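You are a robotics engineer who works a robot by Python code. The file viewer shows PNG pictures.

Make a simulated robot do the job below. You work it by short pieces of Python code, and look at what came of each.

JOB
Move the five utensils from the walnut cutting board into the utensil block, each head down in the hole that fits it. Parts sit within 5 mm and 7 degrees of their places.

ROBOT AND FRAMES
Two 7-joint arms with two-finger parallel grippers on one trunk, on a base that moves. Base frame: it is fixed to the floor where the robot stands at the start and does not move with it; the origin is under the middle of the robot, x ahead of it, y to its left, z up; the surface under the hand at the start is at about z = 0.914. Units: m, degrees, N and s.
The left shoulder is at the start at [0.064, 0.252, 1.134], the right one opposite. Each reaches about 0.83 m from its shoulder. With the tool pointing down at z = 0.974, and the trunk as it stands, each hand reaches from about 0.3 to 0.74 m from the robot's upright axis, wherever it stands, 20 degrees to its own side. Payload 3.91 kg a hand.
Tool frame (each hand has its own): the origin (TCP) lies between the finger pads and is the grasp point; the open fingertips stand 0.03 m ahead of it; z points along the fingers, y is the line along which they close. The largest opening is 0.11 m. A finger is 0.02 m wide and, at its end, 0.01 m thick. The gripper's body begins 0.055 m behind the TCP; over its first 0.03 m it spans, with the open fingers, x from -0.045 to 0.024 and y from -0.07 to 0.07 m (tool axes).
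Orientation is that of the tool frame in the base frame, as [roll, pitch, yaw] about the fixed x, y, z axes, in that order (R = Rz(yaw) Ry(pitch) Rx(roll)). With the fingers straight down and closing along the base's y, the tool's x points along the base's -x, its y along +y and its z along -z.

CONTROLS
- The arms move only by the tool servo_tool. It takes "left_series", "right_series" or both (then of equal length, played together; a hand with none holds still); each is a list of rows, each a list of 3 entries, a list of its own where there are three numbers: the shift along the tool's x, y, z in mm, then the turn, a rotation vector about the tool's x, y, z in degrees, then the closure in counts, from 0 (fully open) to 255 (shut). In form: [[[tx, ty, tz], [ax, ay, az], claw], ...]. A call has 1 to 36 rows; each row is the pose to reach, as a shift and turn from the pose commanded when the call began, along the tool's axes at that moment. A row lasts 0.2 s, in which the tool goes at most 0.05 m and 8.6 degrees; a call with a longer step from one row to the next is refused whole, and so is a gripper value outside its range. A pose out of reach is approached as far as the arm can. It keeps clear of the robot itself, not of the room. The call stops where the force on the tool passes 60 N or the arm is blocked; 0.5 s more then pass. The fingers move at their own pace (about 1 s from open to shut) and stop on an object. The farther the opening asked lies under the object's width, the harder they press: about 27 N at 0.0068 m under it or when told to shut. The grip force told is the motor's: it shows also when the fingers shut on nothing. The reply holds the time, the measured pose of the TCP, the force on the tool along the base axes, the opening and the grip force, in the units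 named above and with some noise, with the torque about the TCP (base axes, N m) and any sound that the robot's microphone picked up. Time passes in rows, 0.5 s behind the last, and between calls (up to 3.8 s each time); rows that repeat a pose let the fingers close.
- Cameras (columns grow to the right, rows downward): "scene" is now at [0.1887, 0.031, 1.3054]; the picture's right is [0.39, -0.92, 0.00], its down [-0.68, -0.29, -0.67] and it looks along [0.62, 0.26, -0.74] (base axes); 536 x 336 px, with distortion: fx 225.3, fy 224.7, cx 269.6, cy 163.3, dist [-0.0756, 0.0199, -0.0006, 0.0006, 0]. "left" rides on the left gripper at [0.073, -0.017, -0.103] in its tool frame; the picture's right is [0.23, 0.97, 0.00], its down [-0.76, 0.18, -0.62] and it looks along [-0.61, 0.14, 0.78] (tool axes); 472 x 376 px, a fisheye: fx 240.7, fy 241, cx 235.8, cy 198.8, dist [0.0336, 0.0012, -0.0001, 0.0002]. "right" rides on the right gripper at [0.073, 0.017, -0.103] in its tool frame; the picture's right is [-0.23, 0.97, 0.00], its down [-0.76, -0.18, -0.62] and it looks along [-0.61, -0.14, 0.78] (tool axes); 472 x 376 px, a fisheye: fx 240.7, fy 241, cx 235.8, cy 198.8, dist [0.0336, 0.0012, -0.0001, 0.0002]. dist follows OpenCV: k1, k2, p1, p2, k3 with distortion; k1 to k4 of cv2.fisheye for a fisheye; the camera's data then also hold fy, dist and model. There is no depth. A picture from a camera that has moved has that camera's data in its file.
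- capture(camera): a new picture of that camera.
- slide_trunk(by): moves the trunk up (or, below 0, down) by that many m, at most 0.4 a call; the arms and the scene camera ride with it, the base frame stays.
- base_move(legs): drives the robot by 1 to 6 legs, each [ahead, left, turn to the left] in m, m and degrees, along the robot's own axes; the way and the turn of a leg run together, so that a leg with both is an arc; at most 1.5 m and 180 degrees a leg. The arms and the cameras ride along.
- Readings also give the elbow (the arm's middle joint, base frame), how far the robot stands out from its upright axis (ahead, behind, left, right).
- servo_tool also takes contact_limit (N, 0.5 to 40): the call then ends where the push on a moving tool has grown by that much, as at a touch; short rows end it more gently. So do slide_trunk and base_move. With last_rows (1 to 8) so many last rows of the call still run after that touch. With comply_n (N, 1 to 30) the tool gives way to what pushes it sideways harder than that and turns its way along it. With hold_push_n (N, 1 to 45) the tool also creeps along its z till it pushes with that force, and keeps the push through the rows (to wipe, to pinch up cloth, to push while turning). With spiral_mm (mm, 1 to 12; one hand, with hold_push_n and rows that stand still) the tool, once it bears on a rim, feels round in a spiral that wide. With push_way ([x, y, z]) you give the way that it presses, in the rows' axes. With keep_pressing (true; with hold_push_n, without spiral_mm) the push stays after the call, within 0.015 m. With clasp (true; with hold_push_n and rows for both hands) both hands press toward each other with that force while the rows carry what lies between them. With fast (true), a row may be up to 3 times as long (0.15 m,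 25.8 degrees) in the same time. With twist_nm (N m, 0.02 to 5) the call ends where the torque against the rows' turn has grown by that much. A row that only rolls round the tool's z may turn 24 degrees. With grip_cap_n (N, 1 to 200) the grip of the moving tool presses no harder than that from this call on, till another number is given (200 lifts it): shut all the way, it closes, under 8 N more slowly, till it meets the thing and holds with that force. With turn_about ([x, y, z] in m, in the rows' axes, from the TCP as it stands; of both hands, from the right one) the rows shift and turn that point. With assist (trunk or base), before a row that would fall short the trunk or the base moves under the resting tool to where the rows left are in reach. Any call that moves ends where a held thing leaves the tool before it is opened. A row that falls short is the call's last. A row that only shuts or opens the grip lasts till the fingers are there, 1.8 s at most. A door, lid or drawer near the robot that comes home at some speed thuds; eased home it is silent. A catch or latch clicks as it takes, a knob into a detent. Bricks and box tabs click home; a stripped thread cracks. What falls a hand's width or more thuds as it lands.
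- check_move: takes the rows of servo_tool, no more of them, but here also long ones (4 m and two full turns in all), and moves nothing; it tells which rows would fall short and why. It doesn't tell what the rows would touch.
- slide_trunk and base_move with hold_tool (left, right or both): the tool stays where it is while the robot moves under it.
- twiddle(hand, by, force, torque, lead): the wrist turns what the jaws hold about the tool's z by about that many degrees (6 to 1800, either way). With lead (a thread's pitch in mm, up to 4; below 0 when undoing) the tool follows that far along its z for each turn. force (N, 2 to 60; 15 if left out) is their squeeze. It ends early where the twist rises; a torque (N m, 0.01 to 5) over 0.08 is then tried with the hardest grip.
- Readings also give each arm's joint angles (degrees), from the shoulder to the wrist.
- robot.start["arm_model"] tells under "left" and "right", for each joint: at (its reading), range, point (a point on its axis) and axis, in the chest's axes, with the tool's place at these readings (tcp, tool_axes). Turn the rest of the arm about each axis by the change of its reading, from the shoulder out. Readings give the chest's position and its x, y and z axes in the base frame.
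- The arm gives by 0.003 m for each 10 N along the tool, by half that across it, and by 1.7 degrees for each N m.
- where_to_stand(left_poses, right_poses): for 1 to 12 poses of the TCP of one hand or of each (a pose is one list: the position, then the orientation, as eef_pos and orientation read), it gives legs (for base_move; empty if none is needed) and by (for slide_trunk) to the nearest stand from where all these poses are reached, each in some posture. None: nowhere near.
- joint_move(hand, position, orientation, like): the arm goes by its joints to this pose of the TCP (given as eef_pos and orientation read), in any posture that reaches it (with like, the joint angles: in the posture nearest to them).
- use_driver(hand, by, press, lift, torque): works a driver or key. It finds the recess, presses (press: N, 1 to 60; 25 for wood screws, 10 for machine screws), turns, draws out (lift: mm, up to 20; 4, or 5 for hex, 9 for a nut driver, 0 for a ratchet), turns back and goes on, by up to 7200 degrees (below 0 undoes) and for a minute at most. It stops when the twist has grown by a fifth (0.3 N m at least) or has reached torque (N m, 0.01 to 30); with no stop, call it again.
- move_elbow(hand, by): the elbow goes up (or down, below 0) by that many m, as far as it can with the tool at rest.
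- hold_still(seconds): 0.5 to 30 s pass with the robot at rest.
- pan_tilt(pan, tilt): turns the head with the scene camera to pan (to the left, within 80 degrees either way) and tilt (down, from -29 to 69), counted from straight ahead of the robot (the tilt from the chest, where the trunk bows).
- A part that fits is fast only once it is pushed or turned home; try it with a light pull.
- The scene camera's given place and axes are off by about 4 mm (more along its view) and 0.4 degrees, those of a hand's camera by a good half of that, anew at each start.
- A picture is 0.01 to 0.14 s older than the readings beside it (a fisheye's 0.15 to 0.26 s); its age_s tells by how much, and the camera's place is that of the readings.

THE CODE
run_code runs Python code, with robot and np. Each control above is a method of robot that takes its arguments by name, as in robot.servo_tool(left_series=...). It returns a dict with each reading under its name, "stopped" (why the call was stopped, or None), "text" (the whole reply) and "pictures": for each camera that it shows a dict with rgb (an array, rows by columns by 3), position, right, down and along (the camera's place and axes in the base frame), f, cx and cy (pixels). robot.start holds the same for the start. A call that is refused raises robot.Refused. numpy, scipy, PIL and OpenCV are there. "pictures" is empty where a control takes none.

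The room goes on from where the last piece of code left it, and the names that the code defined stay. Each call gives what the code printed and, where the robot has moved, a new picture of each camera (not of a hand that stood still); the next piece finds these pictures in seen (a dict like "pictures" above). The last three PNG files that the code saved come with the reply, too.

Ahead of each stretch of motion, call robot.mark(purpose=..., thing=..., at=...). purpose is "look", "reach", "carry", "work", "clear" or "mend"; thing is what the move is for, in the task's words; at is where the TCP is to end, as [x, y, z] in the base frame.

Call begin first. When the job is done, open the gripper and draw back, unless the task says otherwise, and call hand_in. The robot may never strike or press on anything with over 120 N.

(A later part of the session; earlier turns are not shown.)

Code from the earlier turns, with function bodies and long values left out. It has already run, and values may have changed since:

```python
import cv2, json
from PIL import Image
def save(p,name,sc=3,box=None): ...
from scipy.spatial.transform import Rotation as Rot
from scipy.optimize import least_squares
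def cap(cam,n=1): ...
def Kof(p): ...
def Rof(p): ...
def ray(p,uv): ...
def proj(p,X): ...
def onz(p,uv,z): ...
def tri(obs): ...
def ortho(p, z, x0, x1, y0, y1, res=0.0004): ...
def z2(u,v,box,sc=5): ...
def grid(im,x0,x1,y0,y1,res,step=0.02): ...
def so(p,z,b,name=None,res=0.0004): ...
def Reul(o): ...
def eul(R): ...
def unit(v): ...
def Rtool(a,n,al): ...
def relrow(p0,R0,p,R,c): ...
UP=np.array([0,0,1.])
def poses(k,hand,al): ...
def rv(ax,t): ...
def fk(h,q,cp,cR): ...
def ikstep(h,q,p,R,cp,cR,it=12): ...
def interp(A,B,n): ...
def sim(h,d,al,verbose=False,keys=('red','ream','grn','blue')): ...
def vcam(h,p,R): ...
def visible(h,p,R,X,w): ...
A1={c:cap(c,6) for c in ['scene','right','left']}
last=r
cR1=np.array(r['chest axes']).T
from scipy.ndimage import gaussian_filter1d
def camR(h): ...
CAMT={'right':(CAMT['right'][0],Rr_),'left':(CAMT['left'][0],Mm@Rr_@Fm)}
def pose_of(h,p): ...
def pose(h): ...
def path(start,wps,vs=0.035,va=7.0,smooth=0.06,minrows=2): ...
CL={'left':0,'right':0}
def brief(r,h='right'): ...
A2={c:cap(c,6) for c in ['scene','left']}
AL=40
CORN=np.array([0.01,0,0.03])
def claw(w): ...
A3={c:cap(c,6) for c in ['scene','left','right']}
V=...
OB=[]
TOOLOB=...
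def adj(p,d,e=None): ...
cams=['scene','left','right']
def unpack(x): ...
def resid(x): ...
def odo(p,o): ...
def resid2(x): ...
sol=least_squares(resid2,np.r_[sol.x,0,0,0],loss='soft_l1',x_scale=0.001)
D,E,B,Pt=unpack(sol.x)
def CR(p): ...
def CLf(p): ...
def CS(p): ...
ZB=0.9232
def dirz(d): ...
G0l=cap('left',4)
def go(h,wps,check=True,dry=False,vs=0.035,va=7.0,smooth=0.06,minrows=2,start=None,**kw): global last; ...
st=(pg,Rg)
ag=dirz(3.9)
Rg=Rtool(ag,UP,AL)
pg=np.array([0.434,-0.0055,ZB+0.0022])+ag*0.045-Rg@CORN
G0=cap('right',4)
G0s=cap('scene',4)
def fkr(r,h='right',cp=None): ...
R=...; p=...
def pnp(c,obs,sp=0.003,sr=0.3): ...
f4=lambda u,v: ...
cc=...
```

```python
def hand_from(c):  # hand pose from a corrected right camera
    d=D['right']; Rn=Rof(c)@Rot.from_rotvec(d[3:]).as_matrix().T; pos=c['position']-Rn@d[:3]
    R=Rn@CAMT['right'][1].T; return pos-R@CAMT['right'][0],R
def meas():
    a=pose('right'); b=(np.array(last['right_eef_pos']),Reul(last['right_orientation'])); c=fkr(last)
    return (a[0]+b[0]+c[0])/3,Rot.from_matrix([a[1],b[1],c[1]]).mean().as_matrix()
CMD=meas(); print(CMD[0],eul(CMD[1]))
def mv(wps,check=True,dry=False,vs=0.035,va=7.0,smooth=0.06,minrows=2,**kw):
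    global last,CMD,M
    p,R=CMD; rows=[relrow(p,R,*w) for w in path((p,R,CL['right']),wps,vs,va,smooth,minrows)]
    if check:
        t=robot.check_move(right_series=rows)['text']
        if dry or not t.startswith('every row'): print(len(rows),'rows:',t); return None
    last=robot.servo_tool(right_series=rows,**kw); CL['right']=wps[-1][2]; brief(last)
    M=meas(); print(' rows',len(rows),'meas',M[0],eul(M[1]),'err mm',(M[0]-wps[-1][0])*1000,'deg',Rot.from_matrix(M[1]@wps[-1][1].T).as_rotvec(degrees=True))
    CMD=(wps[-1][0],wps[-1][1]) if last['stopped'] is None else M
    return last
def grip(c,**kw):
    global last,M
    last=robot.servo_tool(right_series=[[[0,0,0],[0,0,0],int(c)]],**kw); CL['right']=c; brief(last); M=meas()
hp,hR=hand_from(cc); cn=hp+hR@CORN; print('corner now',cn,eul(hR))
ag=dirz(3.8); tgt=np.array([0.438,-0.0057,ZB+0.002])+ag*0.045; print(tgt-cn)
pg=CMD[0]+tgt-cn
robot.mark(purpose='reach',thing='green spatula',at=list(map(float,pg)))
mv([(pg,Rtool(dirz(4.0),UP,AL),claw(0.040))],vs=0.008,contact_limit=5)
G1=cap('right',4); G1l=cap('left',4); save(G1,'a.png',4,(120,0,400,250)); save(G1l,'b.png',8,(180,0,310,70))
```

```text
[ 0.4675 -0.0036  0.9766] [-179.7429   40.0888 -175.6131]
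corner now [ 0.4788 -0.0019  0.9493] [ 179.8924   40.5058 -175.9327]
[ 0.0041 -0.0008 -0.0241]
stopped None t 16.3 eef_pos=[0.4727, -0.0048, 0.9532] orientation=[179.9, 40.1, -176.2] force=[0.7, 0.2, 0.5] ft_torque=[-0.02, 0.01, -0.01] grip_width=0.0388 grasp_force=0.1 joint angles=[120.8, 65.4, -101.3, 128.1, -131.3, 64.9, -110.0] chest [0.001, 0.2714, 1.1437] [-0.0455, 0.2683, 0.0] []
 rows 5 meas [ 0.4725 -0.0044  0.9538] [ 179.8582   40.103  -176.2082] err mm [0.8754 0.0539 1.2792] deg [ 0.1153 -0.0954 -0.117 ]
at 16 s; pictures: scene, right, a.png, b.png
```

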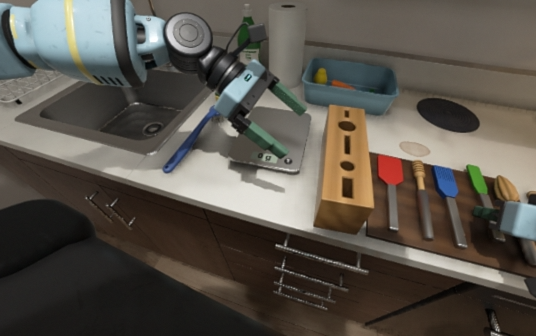

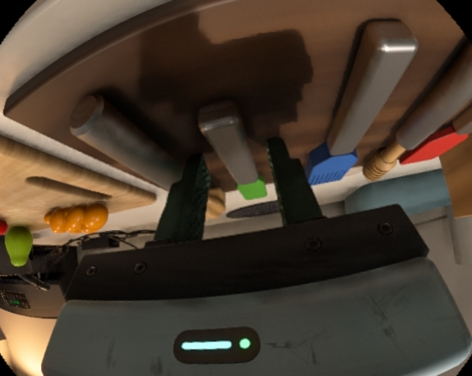

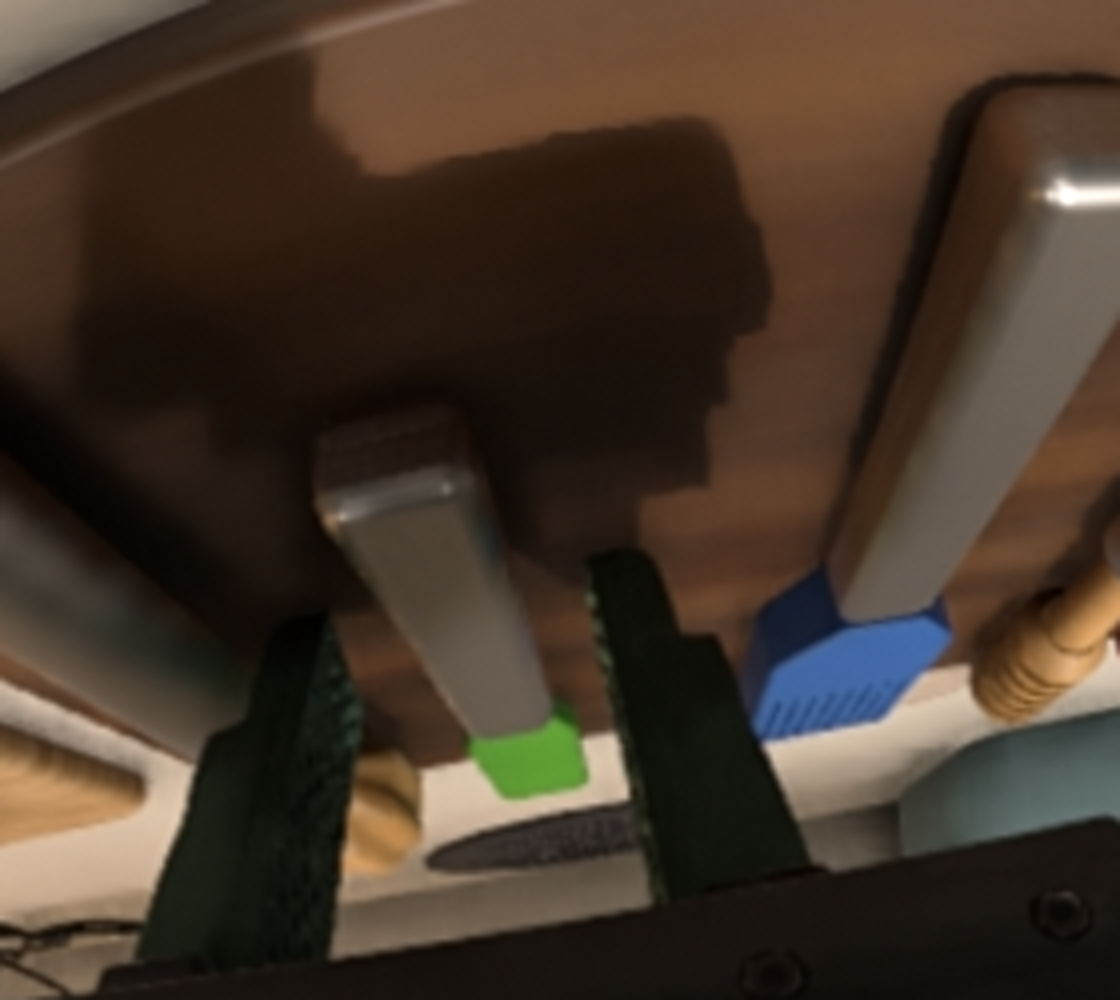

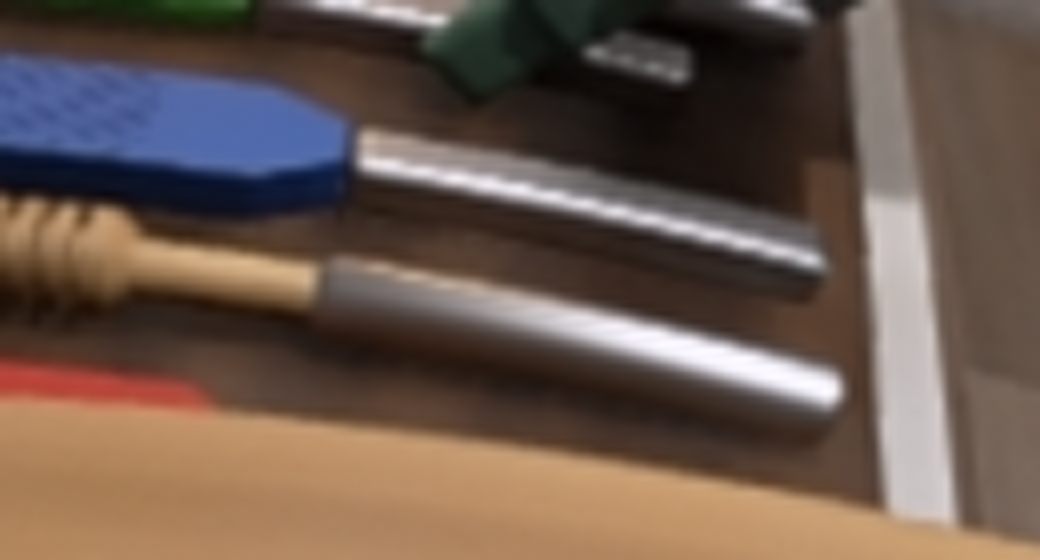

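```python
cc,e=pnp(CR(G1),[(Pt['blue_neck'],f4(890,617)),(Pt['blue_tip'],f4(824,728)),(Pt['brd_nr'],np.array([3.,113])),(np.array([0.438,-0.0057,0.937]),f4(393,503)),(np.array([0.5388,0.0011,0.937]),f4(513,733)),(np.array([0.6244,0.0064,0.934]),f4(547,793))])
hp,hR=hand_from(cc); print('corner',hp+hR@CORN,eul(hR))
tipT=hR.T@(np.array([0.6236,0.0064,0.9305])-hp); aT=hR.T@dirz(3.8); print(tipT,aT)
grip(255)
G2=cap('right',4); save(G2,'a.png',4,(120,0,400,250))
```

```text
pnp mm [ 0.9365 -0.3223  1.3229] deg [-0.013  -0.5075 -0.2625] res [ 0.7  0.2 -1.6  1.4  0.1  0.7 -0.1 -1.1  0.4 -0.4  0.2 -0.2]
corner [ 0.4847 -0.0034  0.9271] [ 179.7075   40.5352 -176.5174]
[-0.0981  0.0009  0.118 ] [-0.76    0.0022  0.6499]
stopped None t 17.1 eef_pos=[0.4723, -0.0047, 0.9532] orientation=[180.0, 40.1, -176.1] force=[-0.9, -0.7, 2.3] ft_torque=[-0.02, -0.04, 0.0] grip_width=0.0172 grasp_force=26.9 joint angles=[120.7, 65.4, -101.3, 128.3, -131.5, 64.9, -109.9] chest [0.0008, 0.2714, 1.1437] [-0.0455, 0.2683, 0.0] []
at 17 s; pictures: scene, right, a.png
```

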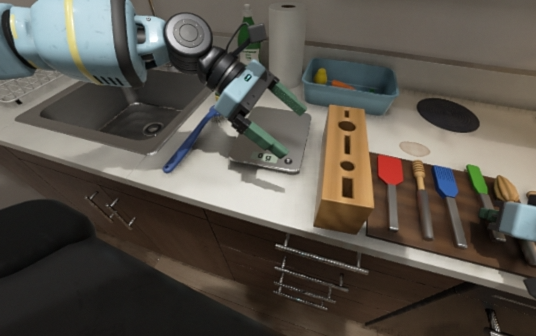

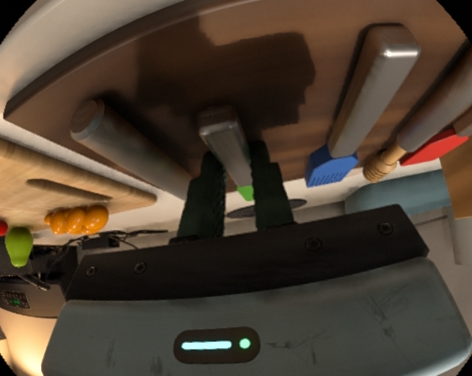

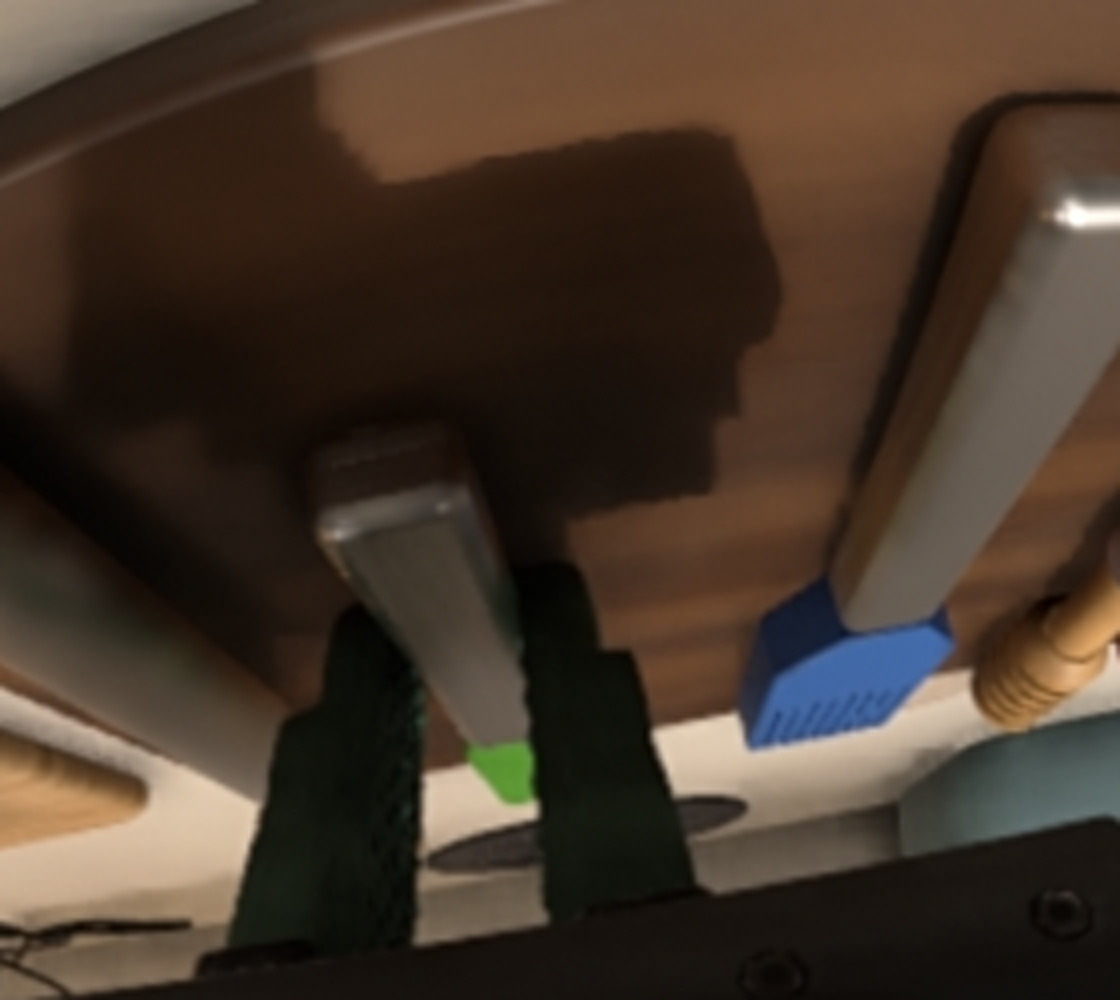

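```python
G2l=cap('left',6); G2s=cap('scene',6)
def gray(p): return cv2.cvtColor(p['rgb'],cv2.COLOR_RGB2GRAY)
def track(pa,pb,uvs,win=15):
    q,st,er=cv2.calcOpticalFlowPyrLK(gray(pa),gray(pb),np.array(uvs,np.float32).reshape(-1,1,2),None,winSize=(win,win),maxLevel=2,criteria=(3,60,0.001)); return q.reshape(-1,2).astype(float)
def setpose(h,p,hp,hR):
    c=vcam(h,hp,hR); c['rgb']=p['rgb']; return c
o2=[(k,uv) for v,k,uv in OB if v=='l2']
t3=track(A2['left'],A3['left'],[u for k,u in o2]); tg=track(A2['left'],G2l,[u for k,u in o2])
for (k,u),a,b in zip(o2,t3,tg): print(k,(a-u).round(2),(b-u).round(2))
o2s=[(k,uv) for v,k,uv in OB if v=='s2' and k[0]=='h']; print(track(A2['scene'],G2s,[u for k,u in o2s],11)-np.array([u for k,u in o2s]))
LP=[pose_of('left',p) for p in (A2['left'],A3['left'],G1l,G2l)]+[(np.array(last['left_eef_pos']),Reul(last['left_orientation'])),fkr(last,'left')]
for p,R in LP: print(p,eul(R))
for p in (A1['scene'],A2['scene'],A3['scene'],G0s,G2s): print(p['position'],p['along'])
print(M[0],eul(M[1]))
save(G2,'a.png',3)
```

```text
blk_nr [1.89 1.71] [1.79 1.63]
blk_nl [0.99 1.99] [0.82 1.97]
blk_fr [ 1.49 -0.48] [ 1.4  -0.27]
blk_fl [ 0.83 -0.69] [ 0.72 -0.54]
blk_nl_b [0.44 2.27] [0.51 1.99]
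h1 [-2.4   0.89] [-2.56  0.89]
h2 [1.28 1.3 ] [1.03 1.32]
h3 [3.94 0.88] [3.02 0.87]
h4 [0.92 1.26] [1.1 1.1]
h5 [ 0.8  -0.26] [ 0.49 -0.16]
blue_end [2.98 1.76] [2.   1.64]
grn_end [3.59 1.45] [3.39 7.14]
stain [ 3.24 -0.29] [1.91 0.08]
[[ 0.0809  0.6171]
 [ 0.1397 -0.1995]
 [ 0.1151  0.1977]
 [-0.2131 -0.179 ]
 [ 0.1015 -0.2485]]
[0.4433 0.4072 1.0624] [-178.131   -54.9919  -89.2216]
[0.4434 0.4083 1.0627] [-177.8725  -54.9297  -88.7614]
[0.4445 0.408  1.0604] [-177.9561  -54.9459  -88.7011]
[0.4444 0.4081 1.0603] [-177.9572  -54.9529  -88.6966]
[0.4436 0.4079 1.061 ] [-177.9  -54.8  -89. ]
[0.4443 0.4082 1.0621] [-177.8119  -54.9002  -88.9893]
[0.143  0.3029 1.3053] [ 0.6196  0.2631 -0.7395]
[0.1428 0.3029 1.3059] [ 0.6196  0.2631 -0.7395]
[0.1435 0.3028 1.3041] [ 0.6196  0.2631 -0.7395]
[0.1432 0.3027 1.3044] [ 0.6197  0.2632 -0.7394]
[0.1427 0.3028 1.3053] [ 0.6198  0.2631 -0.7394]
[ 0.472  -0.0051  0.9533] [ 179.9362   40.1503 -176.1216]
at 17 s; pictures: a.png
```

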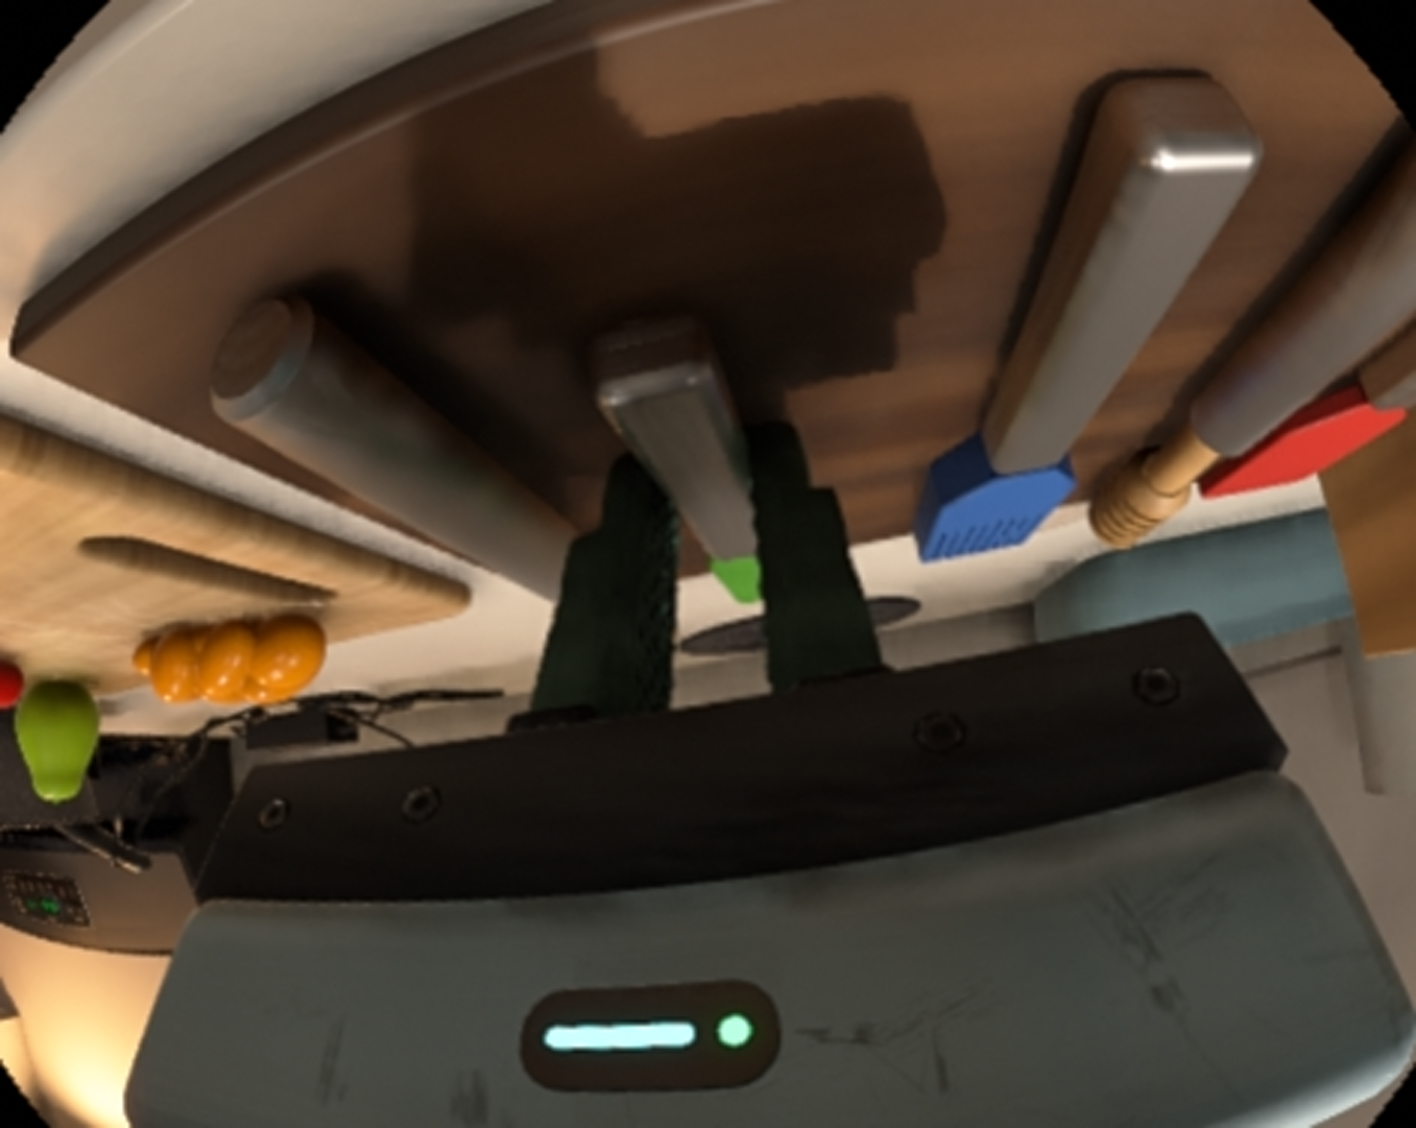

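```python
def gray(p):
    g=np.log(p['rgb'].astype(np.float32).mean(2)+12); g=g-cv2.GaussianBlur(g,(0,0),4); return np.clip(128+g*120,0,255).astype(np.uint8)
tg=track(A2['left'],G2l,[u for k,u in o2],31)
print((tg-np.array([u for k,u in o2])).round(1).tolist())
lp=np.mean([p for p,R in LP[1:]],0); lR=Rot.from_matrix([R for p,R in LP[1:]]).mean().as_matrix()
V['l4']=('left',setpose('left',G2l,lp,lR)); V['r5']=('right',setpose('right',G2,np.array([0.4721,-0.0048,0.9532]),M[1]))
OB=[o for o in OB if o[0] not in('l4','r5')]
for (k,u),b in zip(o2,tg):
    if k!='grn_end': OB.append(('l4',k,b))
for k,u in dict(blue_end=(1205,158),blue_neck=(1030,471),blue_tip=(976,551),brd_nr=(11,356),blk_fr=(1364,656)).items(): OB.append(('r5',k,z2(*u,(0,0),3)))
LOOSE={'l2':5,'r3':5}
def resid2(x):
    o=x[-3:]; D,E,B,Pt=unpack(x); C={v:adj(odo(p,o) if v[1]=='0' else p,D[c],E[v]) for v,(c,p) in V.items()}
    r=[(proj(C[v],Pt[k])[0]-uv)/0.4 for v,k,uv in OB]
    for v,X,uv in TOOLOB:
        c,p=V[v]; hp,hR=pose_of(c,p); r.append((proj(adj(p,D[c]),hp+hR@np.array(X))[0]-uv)/0.8)
    for c in cams:
        s=1 if c=='scene' else 0.55; r.append(D[c]/(s*np.r_[0.003,0.003,0.005,[np.radians(0.35)]*3]))
    for v in V: r.append(E[v]/np.r_[[0.001]*3,[np.radians(0.13)]*3]/LOOSE.get(v,1))
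    zb=np.mean([Pt[k][2] for k in ['brd_nl','brd_nr','brd_fl','brd_fr']])
    r.append([(Pt[k][2]-zb)/0.0003 for k in ['brd_nl','brd_nr','brd_fl','brd_fr']]); r.append((Pt['brd_nr']-Pt['brd_nr_b'])[:2]/0.0003); r.append([(Pt['brd_nr_b'][2]-Pt['blk_nr_b'][2])/0.0005,(Pt['blk_nr_b'][2]-0.914)/0.002])
    r.append(o/[0.005,0.005,0.01])
    return np.concatenate(r)
xo=sol.x
sol2=least_squares(resid2,np.r_[xo[:54],np.zeros(12),xo[54:]],loss='soft_l1',x_scale=0.001)
D,E,B,Pt=unpack(sol2.x); print('odo',sol2.x[-3:])
for c in D: print(c,D[c][:3]*1000,np.degrees(D[c][3:]))
for c in E: print(c,E[c][:3]*1000,np.degrees(E[c][3:]))
print(B,np.degrees(B[3]))
for k in Pt: print(k,Pt[k])
print('rms',(resid2(sol2.x)[:2*len(OB)]*0.4).std())
ub=dirz(np.degrees(B[3])); vb=np.cross(UP,ub); BC=B[:3].copy(); RB=np.array([ub,vb,UP]).T; ZT=B[2]; ZB=Pt['brd_nr'][2]
CamL=adj(V['l4'][1],D['left'],E['l4']); CamS=adj(V['s2'][1],D['scene'],E['s2'])
def withim(c,p): c=dict(c); c['rgb']=p['rgb']; return c
def plane(c,O,ex,ey,xr,yr,res=0.0002,tick=0.01):
    xs=np.arange(xr[0],xr[1],res); ys=np.arange(yr[1],yr[0],-res); X,Y=np.meshgrid(xs,ys)
    uv=proj(c,O+X.reshape(-1,1)*ex+Y.reshape(-1,1)*ey).astype(np.float32)
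    im=cv2.remap(c['rgb'],uv[:,0].reshape(X.shape),uv[:,1].reshape(X.shape),cv2.INTER_CUBIC)
    if tick:
      for x in np.arange(np.ceil(xr[0]/tick)*tick,xr[1],tick):
        for y in np.arange(np.ceil(yr[0]/tick)*tick,yr[1],tick):
            cv2.circle(im,(int(round((x-xr[0])/res)),int(round((yr[1]-y)/res))),2 if abs(x)+abs(y)<1e-6 else 1,(0,255,255),-1)
    return im
Image.fromarray(np.vstack([plane(c,BC-UP*0.0015,ub,vb,(-0.14,0.14),(-0.045,0.045)) for c in (CamL,withim(CamS,G2s))])).save('a.png')
```

```text
[[1.4, 1.7], [0.9, 2.0], [1.3, -0.2], [0.8, -0.4], [0.4, 1.6], [1.2, 1.6], [1.0, 1.2], [2.4, 0.8], [1.1, 0.2], [1.1, -0.2], [1.6, 1.2], [1.5, 1.1], [1.8, 0.1]]
odo [ 0.0014 -0.0012  0.0038]
scene [-0.4872  2.4003  8.7759] [-0.2314  0.0195  0.1559]
left [ 2.2736 -0.2209  4.0776] [-0.0959  0.1871 -0.1604]
right [-0.9679 -0.9595  2.0139] [-0.2815  0.1332  0.1438]
s0 [-0.6795  0.1068 -0.0573] [ 0.0625  0.0001 -0.0909]
r0 [0.992  0.2745 0.1563] [ 0.027 -0.018 -0.026]
l0 [-0.0877 -0.4616  0.3833] [-0.1153  0.0599  0.1563]
s2 [ 0.5881 -0.0725 -0.2163] [-0.0626  0.0297  0.0651]
l2 [ 0.4406  1.732  -1.2947] [ 0.4254 -0.1027 -0.039 ]
r3 [-1.0555 -0.1563 -0.5359] [-0.4849  0.0774  0.0585]
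l4 [ 0.0756  0.4831 -0.4847] [ 0.1959  0.0271 -0.057 ]
r5 [-0.7769 -0.4029  0.1983] [ 0.064  -0.1778  0.0179]
[ 0.4886  0.2905  1.0062  0.1775  0.2622  0.078   0.092  -0.0996 -0.052   0.0033  0.0616  0.1047] 10.167436770535664
blue_end [0.4031 0.0589 0.9343]
blue_neck [0.5035 0.0687 0.9359]
blue_tip [0.5871 0.0769 0.9356]
brd_fl [0.5856 0.2324 0.9218]
brd_fr [ 0.6161 -0.0724  0.9217]
brd_nl [0.3707 0.212  0.9218]
brd_nr [ 0.4009 -0.0944  0.9218]
brd_nr_b [ 0.4009 -0.0945  0.9142]
grn_end [0.408  0.0032 0.9352]
grn_neck [0.5087 0.0132 0.9353]
grn_tip [0.5937 0.0207 0.9325]
hon_neck [0.501  0.1228 0.9339]
red_end [0.3923 0.1719 0.934 ]
red_neck [0.4924 0.181  0.9339]
red_tip [0.5777 0.1891 0.9324]
stain [0.6534 0.1249 0.9122]
blk_nr [0.3664 0.229  1.0062]
blk_nr_b [0.3664 0.229  0.9143]
blk_nl [0.3526 0.3057 1.0062]
blk_nl_b [0.3526 0.3057 0.9143]
blk_fr [0.6245 0.2753 1.0062]
blk_fr_b [0.6245 0.2753 0.9143]
blk_fl [0.6107 0.352  1.0062]
blk_fl_b [0.6107 0.352  0.9143]
h1 [0.3905 0.2729 1.0047]
h2 [0.4374 0.2813 1.0047]
h3 [0.4918 0.2911 1.0047]
h4 [0.5492 0.3014 1.0047]
h5 [0.5917 0.309  1.0047]
rms 0.33191207460510797
at 17 s; pictures: a.png
```

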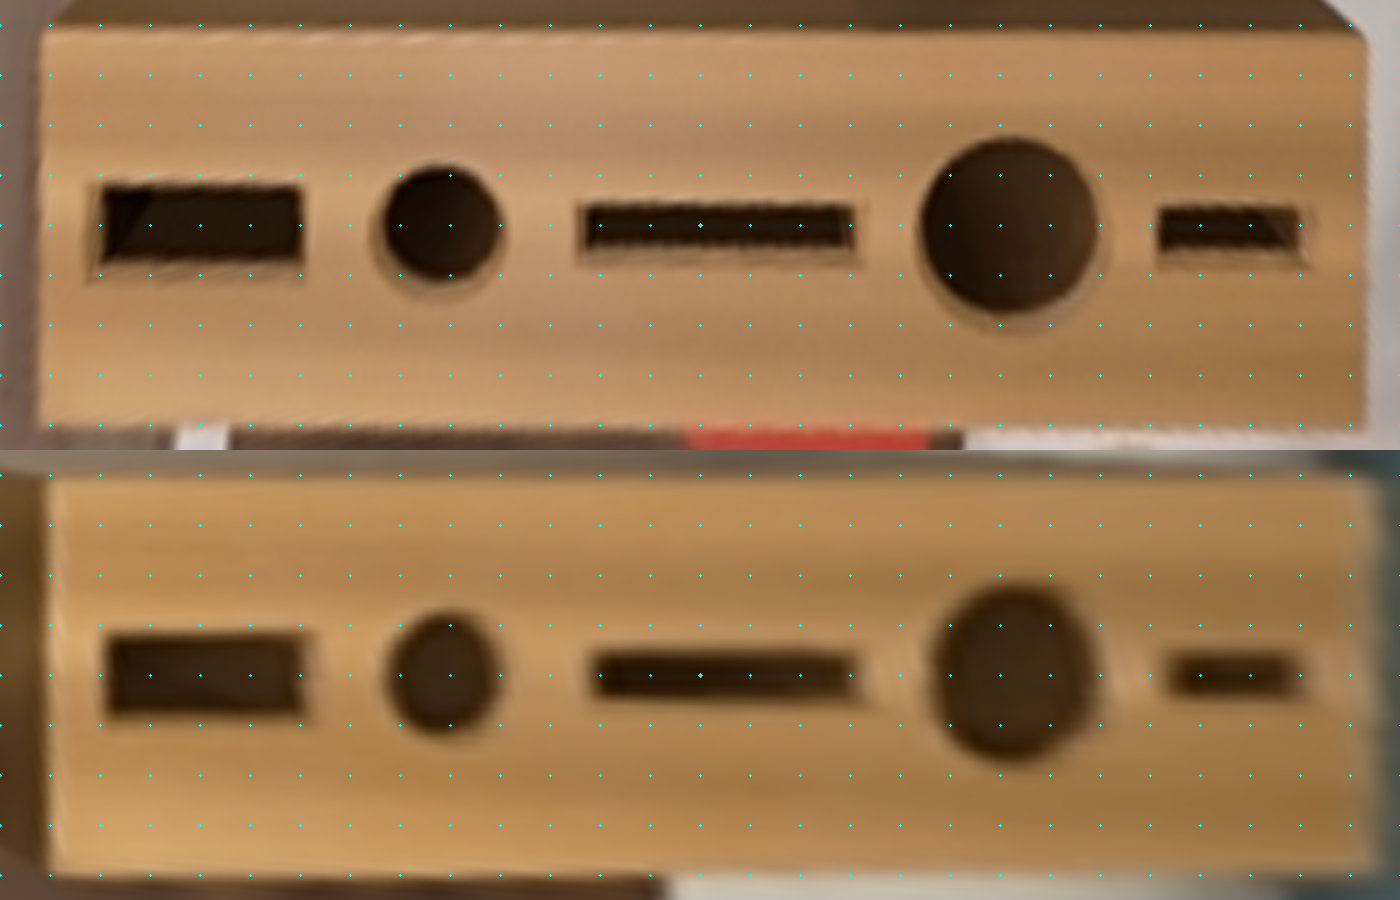

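```python
HU={'blue':-0.0995,'hon':-0.0517,'red':0.0038,'ream':0.0617,'grn':0.1055}
HS={'blue':(0.040,0.0163),'hon':(0.0235,),'red':(0.0537,0.009),'ream':(0.0355,),'grn':(0.028,0.009)}
def hole(k): return BC+ub*HU[k]
hp=np.array([0.4715,-0.005,0.9535]); hR=Reul([179.94,40.2,-176.12])
tipT=hR.T@(np.array([0.6245,0.006,0.9288])-hp); tipT[1]=0.0003; print(tipT)
CMD=((CMD[0]+2*M[0])/3,CMD[1])
def carry(k,tipT,Ri,hov=0.012,lift=0.05,dry=False):
    p0,R0=CMD; t0=p0+R0@tipT; t1=hole(k)+UP*hov
    w=[(p0+UP*lift,R0,255)]
    A=(p0+UP*lift,R0); Bq=(t1+UP*0.018-Ri@tipT,Ri)
    for s,(p,R) in zip((0.25,0.5,0.75,1),interp(A,Bq,4)):
        zt=(t0[2]+lift)+(t1[2]+0.018-t0[2]-lift)*min(1,s/0.6)
        p=p.copy(); p[2]=zt-(R@tipT)[2]; w.append((p,R,255))
    w.append((t1-Ri@tipT,Ri,255))
    if dry:
        for p,R,c in path((p0,R0,255),w,0.035,7.5): print(p,RB.T@(p+R@tipT-BC))
    return w
Ri=Rtool(-UP,-vb,40.2)
w=carry('grn',tipT,Ri,dry=True)
mv(w,va=7.5,dry=True)
```

```text
[-0.1012  0.0003  0.1179]
[ 0.472  -0.0044  0.9644] [ 0.084  -0.3038 -0.0674]
[ 0.4731 -0.0019  0.9884] [ 0.0851 -0.3027 -0.045 ]
[0.4774 0.0082 1.0133] [ 0.0892 -0.2981 -0.0269]
[0.4844 0.0244 1.0329] [ 0.0948 -0.29   -0.0185]
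[0.4921 0.0422 1.0512] [ 0.0997 -0.2798 -0.0125]
[0.4997 0.06   1.0693] [ 0.1034 -0.2682 -0.0068]
[0.5074 0.0778 1.0869] [ 0.106  -0.2552 -0.0013]
[0.5151 0.0957 1.104 ] [ 0.1076 -0.2406  0.0041]
[0.5228 0.1135 1.121 ] [ 0.1083 -0.2244  0.0099]
[0.5304 0.1313 1.1371] [ 0.1083 -0.2067  0.0157]
[0.5381 0.1491 1.1503] [ 0.1078 -0.1875  0.0195]
[0.5458 0.167  1.1606] [ 0.107  -0.1668  0.0214]
[0.5535 0.1848 1.17  ] [ 0.106  -0.1447  0.0237]
[0.5611 0.2026 1.1785] [ 0.1049 -0.1212  0.0265]
[0.5688 0.2205 1.184 ] [ 0.1041 -0.0966  0.0276]
[0.5765 0.2383 1.1863] [ 0.1037 -0.0709  0.027 ]
[0.5841 0.256  1.1874] [ 0.1038 -0.0444  0.0268]
[0.5911 0.2723 1.1855] [ 0.1045 -0.0195  0.0249]
[0.5951 0.2815 1.1772] [ 0.1052 -0.005   0.0172]
[0.5965 0.2848 1.1716] [0.1055 0.     0.012 ]
20 rows: every row is in reach
at 17 s; pictures: scene
```

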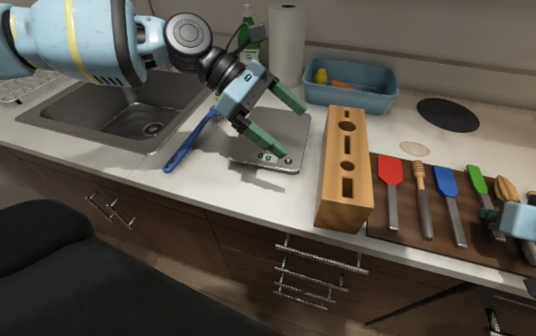

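```python
def path(start,wps,vs=0.035,va=7.0,smooth=0.06,minrows=2):
    L=[start]+list(wps); Pn=[];Q=[];C=[]
    for A,B_ in zip(L[:-1],L[1:]):
        ang=np.degrees(Rot.from_matrix(A[1].T@B_[1]).magnitude())
        n=max(2,int(40*max(np.linalg.norm(B_[0]-A[0])/vs,ang/va)))
        for i,(p,R) in enumerate(interp(A,B_,n)):
            Pn.append(p);Q.append(Rot.from_matrix(R).as_quat());C.append(A[2]+(B_[2]-A[2])*(i+1)/n)
    Pn=np.array([start[0]]+Pn);Q=np.array([Rot.from_matrix(start[1]).as_quat()]+Q);C=np.array([start[2]]+C,float)
    for i in range(1,len(Q)):
        if Q[i]@Q[i-1]<0: Q[i]*=-1
    D_=np.c_[Pn,Q,C]
    if len(wps)>1 and smooth:
        sg=min(30,len(D_)*smooth); m=min(len(D_)-1,int(4*sg)+1)
        E_=np.vstack([2*D_[0]-D_[m:0:-1],D_,2*D_[-1]-D_[-2:-m-2:-1]]); D_=gaussian_filter1d(E_,sg,axis=0)[m:m+len(D_)]
    N=(len(D_)-1)/40
    if N>2: w=np.array([0.35,0.78]+[1]*int(np.ceil(N-2.0))+[0.62,0.23,0.03])
    elif N>1: w=np.array([0.5,0.9,0.55,0.07])
    else: w=np.array([0.6,0.35,0.05])
    s=np.cumsum(w)/w.sum()*(len(D_)-1); out=[]
    for t in s:
        d=np.array([np.interp(t,np.arange(len(D_)),D_[:,j]) for j in range(8)])
        out.append((d[:3],Rot.from_quat(d[3:7]).as_matrix(),int(np.clip(round(d[7]),0,255))))
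    return out
def views(k,n=6):
    global HL,HSn,HR
    HL=cap('left',n); HSn=cap('scene',n); HR=cap('right',n)
    h=hole(k); out=[]
    for c,p,sc,(a,b,d) in ((CamL,HL,8,(45,70,30)),(CamS,HSn,16,(20,36,14))):
        u,v=proj(c,h)[0].round().astype(int); im=cv2.copyMakeBorder(p['rgb'],100,100,100,100,cv2.BORDER_CONSTANT)[v-b+100:v+d+100,u-a+100:u+a+100]
        out.append(cv2.resize(im,None,fx=sc,fy=sc,interpolation=cv2.INTER_CUBIC)); print('crop origin',u-a,v-b,'scale',sc)
    Image.fromarray(np.hstack(out)).save('a.png')
    # upright planes through the hole: left camera (u,z), scene camera (v,z)
    Image.fromarray(np.hstack([plane(withim(CamL,HL),h,-ub,UP,(-0.04,0.04),(-0.02,0.06),0.0001,0.005),plane(withim(CamS,HSn),h,-vb,UP,(-0.03,0.03),(-0.02,0.06),0.0001,0.005)])).save('b.png')
    save(HR,'c.png',6,(150,90,350,240))
robot.mark(purpose='carry',thing='green spatula',at=list(map(float,w[-1][0]-UP*0.08)))
mv(w,va=7.5)
views('grn')
```

```text
stopped None t 21.6 eef_pos=[0.5976, 0.2845, 1.1703] orientation=[179.7, -49.9, 100.0] force=[-0.5, 0.0, -0.5] ft_torque=[-0.01, 0.0, 0.01] grip_width=0.0172 grasp_force=27.0 joint angles=[128.1, 1.6, -73.8, 27.3, -52.2, 89.5, -66.6] chest [0.001, 0.2713, 1.1439] [-0.0455, 0.2683, 0.0] []
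 rows 21 meas [0.5972 0.2851 1.1715] [179.9449 -49.9938  99.9216] err mm [ 0.7733  0.358  -0.1356] deg [ 0.197  -0.0012 -0.288 ]
crop origin 47 6 scale 8
crop origin 327 77 scale 16
at 22 s; pictures: scene, right, a.png, b.png, c.png
```

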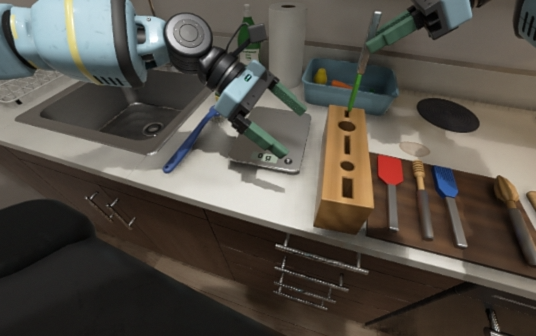

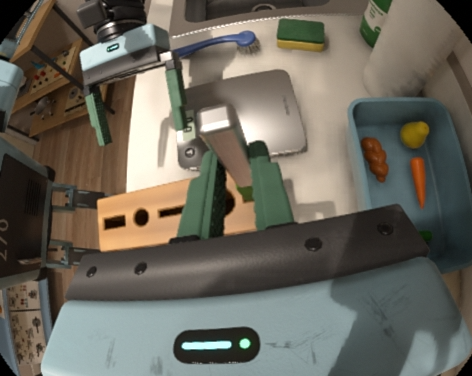

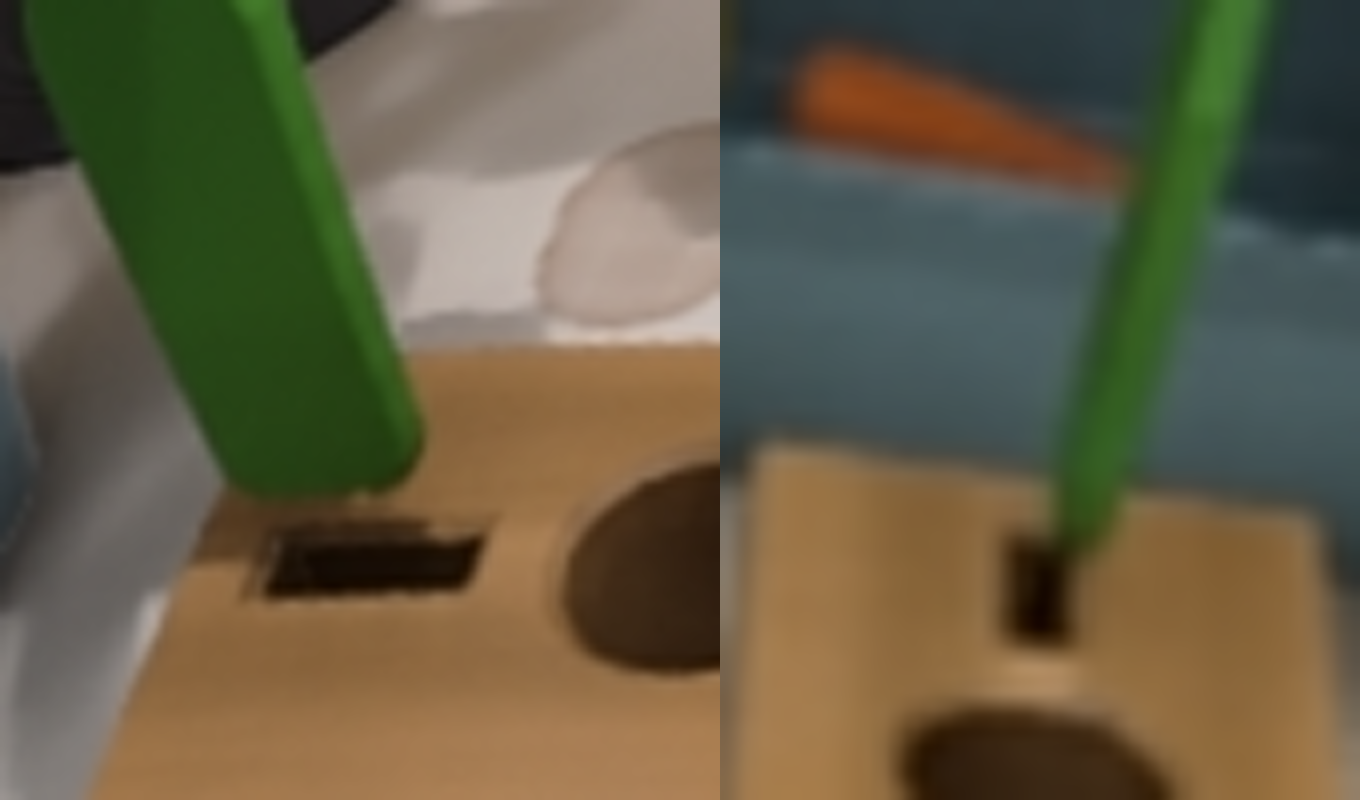

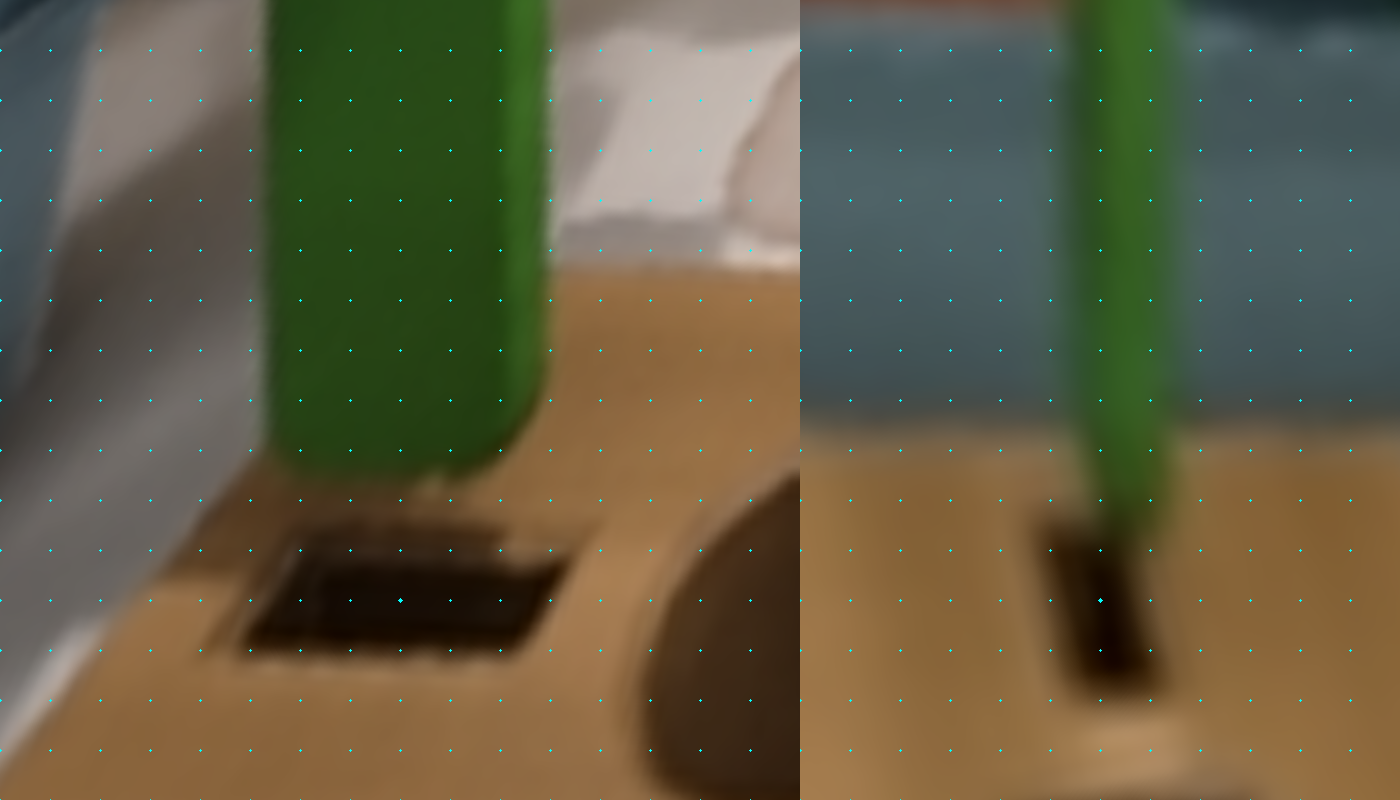

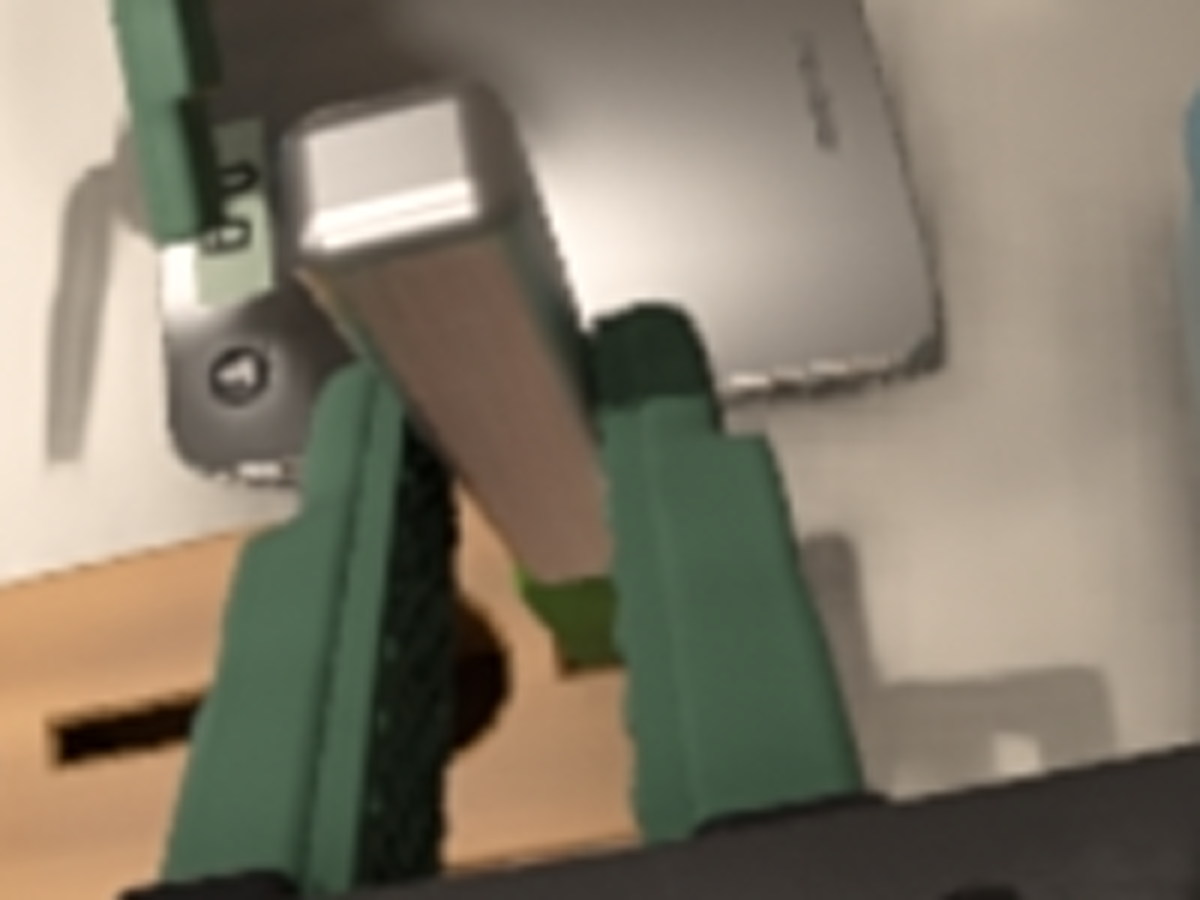

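```python
from scipy.ndimage import map_coordinates
def outline(k,grow=0,n=12):
    s=HS[k]
    if len(s)==1:
        t=np.linspace(0,2*np.pi,4*n,endpoint=False); N=np.c_[np.cos(t),np.sin(t)]; Q=N*(s[0]/2+grow)
    else:
        a,b=s[0]/2+grow,s[1]/2+grow; Q=[];N=[]
        for sg in(-1,1):
            for t in np.linspace(-a+0.003,a-0.003,int(s[0]/0.002)): Q.append((t,sg*b));N.append((0,sg))
            for t in np.linspace(-b+0.0025,b-0.0025,int(s[1]/0.002)): Q.append((sg*a,t));N.append((sg,0))
        Q=np.array(Q);N=np.array(N)
    return hole(k)-UP*0.0015+Q[:,:1]*ub+Q[:,1:]*vb,N[:,:1]*ub+N[:,1:]*vb
def blockfit(c,keys,sp=0.002,sr=0.3,mask=None,verbose=True,rng_=(3,1.8,1.3)):
    g=c['rgb'].astype(float)@[0.4,0.45,0.15]
    XN=[outline(k) for k in keys]; X=np.vstack([a for a,b in XN]); N=np.vstack([b for a,b in XN])
    if mask is not None: m=mask(X); X=X[m];N=N[m]
    e=np.zeros(6)
    for rg in rng_:
        cc=adj(c,np.zeros(6),e); uv=proj(cc,X); T=proj(cc,X+np.cross(UP,N)*1e-4)-uv; n=np.c_[-T[:,1],T[:,0]]; n/=np.linalg.norm(n,axis=1,keepdims=True)
        n*=np.sign(((proj(cc,X+N*1e-4)-uv)*n).sum(1))[:,None]
        s=np.arange(-rg,rg+.01,0.1); Q=uv[:,None]+n[:,None]*s[None,:,None]
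        pr=map_coordinates(g,[Q[...,1],Q[...,0]],order=3,mode='nearest'); d=gaussian_filter1d(pr,3,axis=1,order=1,mode='nearest'); i=d.argmax(1)
        ok=(i>1)&(i<len(s)-2)&(d.max(1)>0.4*np.median(d.max(1))); tg=uv+n*s[i][:,None]
        f=lambda e:np.r_[((proj(adj(c,np.zeros(6),e),X[ok])-tg[ok])*n[ok]).sum(1)/0.4,e[:3]/sp,e[3:]/np.radians(sr)]
        so_=least_squares(f,e,x_scale=0.001,loss='soft_l1'); e=so_.x
    if verbose: print('blockfit mm',e[:3]*1000,'deg',np.degrees(e[3:]),'n',ok.sum(),'rms',(so_.fun[:-6]*.4).std().round(2))
    return adj(c,np.zeros(6),e)
def rectpts(O,a,b,ea,eb): return np.array([O+sa*a/2*ea+sb*b/2*eb for sa,sb in[(-1,-1),(1,-1),(1,1),(-1,1),(-1,-1)]])
def holeline(k):
    if len(HS[k])==1: q=outline(k)[0]; return np.vstack([q,q[:1]])
    return rectpts(hole(k)-UP*0.0015,*HS[k],ub,vb)
def overlay(c,ctr,half,sc,lines,gain=1.0):
    u,v=proj(c,ctr)[0].round().astype(int); im=cv2.copyMakeBorder(c['rgb'],100,100,100,100,cv2.BORDER_CONSTANT)[v-half[1]+100:v+half[1]+100,u-half[0]+100:u+half[0]+100]
    im=cv2.resize(np.clip(im*gain,0,255).astype(np.uint8),None,fx=sc,fy=sc,interpolation=cv2.INTER_CUBIC)
    for L,col in lines:
        L=np.vstack([np.linspace(a,b,5) for a,b in zip(L[:-1],L[1:])])
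        q=(proj(c,L)-[u-half[0],v-half[1]]+.5)*sc-.5; cv2.polylines(im,[np.round(q*8).astype(np.int32)],False,col,1,cv2.LINE_AA,3)
    return im
def boxlines(tip,a,wd,w,t,L=0.06,col=(255,0,255)):
    n=np.cross(a,wd); r0=rectpts(tip,w,t,wd,n); r1=rectpts(tip-a*L,w,t,wd,n)
    return [(r0,col)]+[(np.array([p,q]),col) for p,q in zip(r0[:4],r1[:4])]
allk=list(HU)
cl=blockfit(withim(CamL,HL),allk); cs=blockfit(withim(CamS,HSn),allk[:4]); cs0=blockfit(withim(CamS,G2s),allk)
print(proj(cs,hole('grn')),proj(cs0,hole('grn')))
cr=blockfit(CR(setpose('right',HR,*M)),allk[:4],mask=lambda X:visible('right',*M,X,0.018))
hp,hR=hand_from(cr); tip=hp+hR@tipT; print('tip by right cam',RB.T@(tip-hole('grn'))*1000,'by readings',RB.T@(M[0]+M[1]@tipT-hole('grn'))*1000)
Ls=[(holeline(k),(0,255,255)) for k in allk]+boxlines(tip,-UP,ub,0.026,0.007)
Image.fromarray(np.hstack([overlay(cl,tip,(30,45),9,Ls,1.4),overlay(cs,tip,(14,27),15,Ls,1.4),overlay(cr,tip,(18,27),15,Ls)])).save('a.png')
```

```text
blockfit mm [ 0.0722  2.5629 -2.8357] deg [-0.9199 -0.0151  0.0998] n 240 rms 0.2
blockfit mm [ 0.5371  0.0105 -0.2681] deg [-0.0662  0.0343 -0.0048] n 212 rms 0.24
blockfit mm [ 0.5462 -0.4884 -1.0056] deg [-0.0489 -0.0048  0.0798] n 248 rms 0.22
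[[346.4229 113.0555]] [[346.5667 112.9685]]
blockfit mm [ 2.1789 -2.6808 -0.4972] deg [-0.207   0.0401  0.138 ] n 118 rms 0.2
tip by right cam [ 2.2207 -3.2683 11.2825] by readings [ 1.046   0.7323 11.949 ]
at 22 s; pictures: a.png
```

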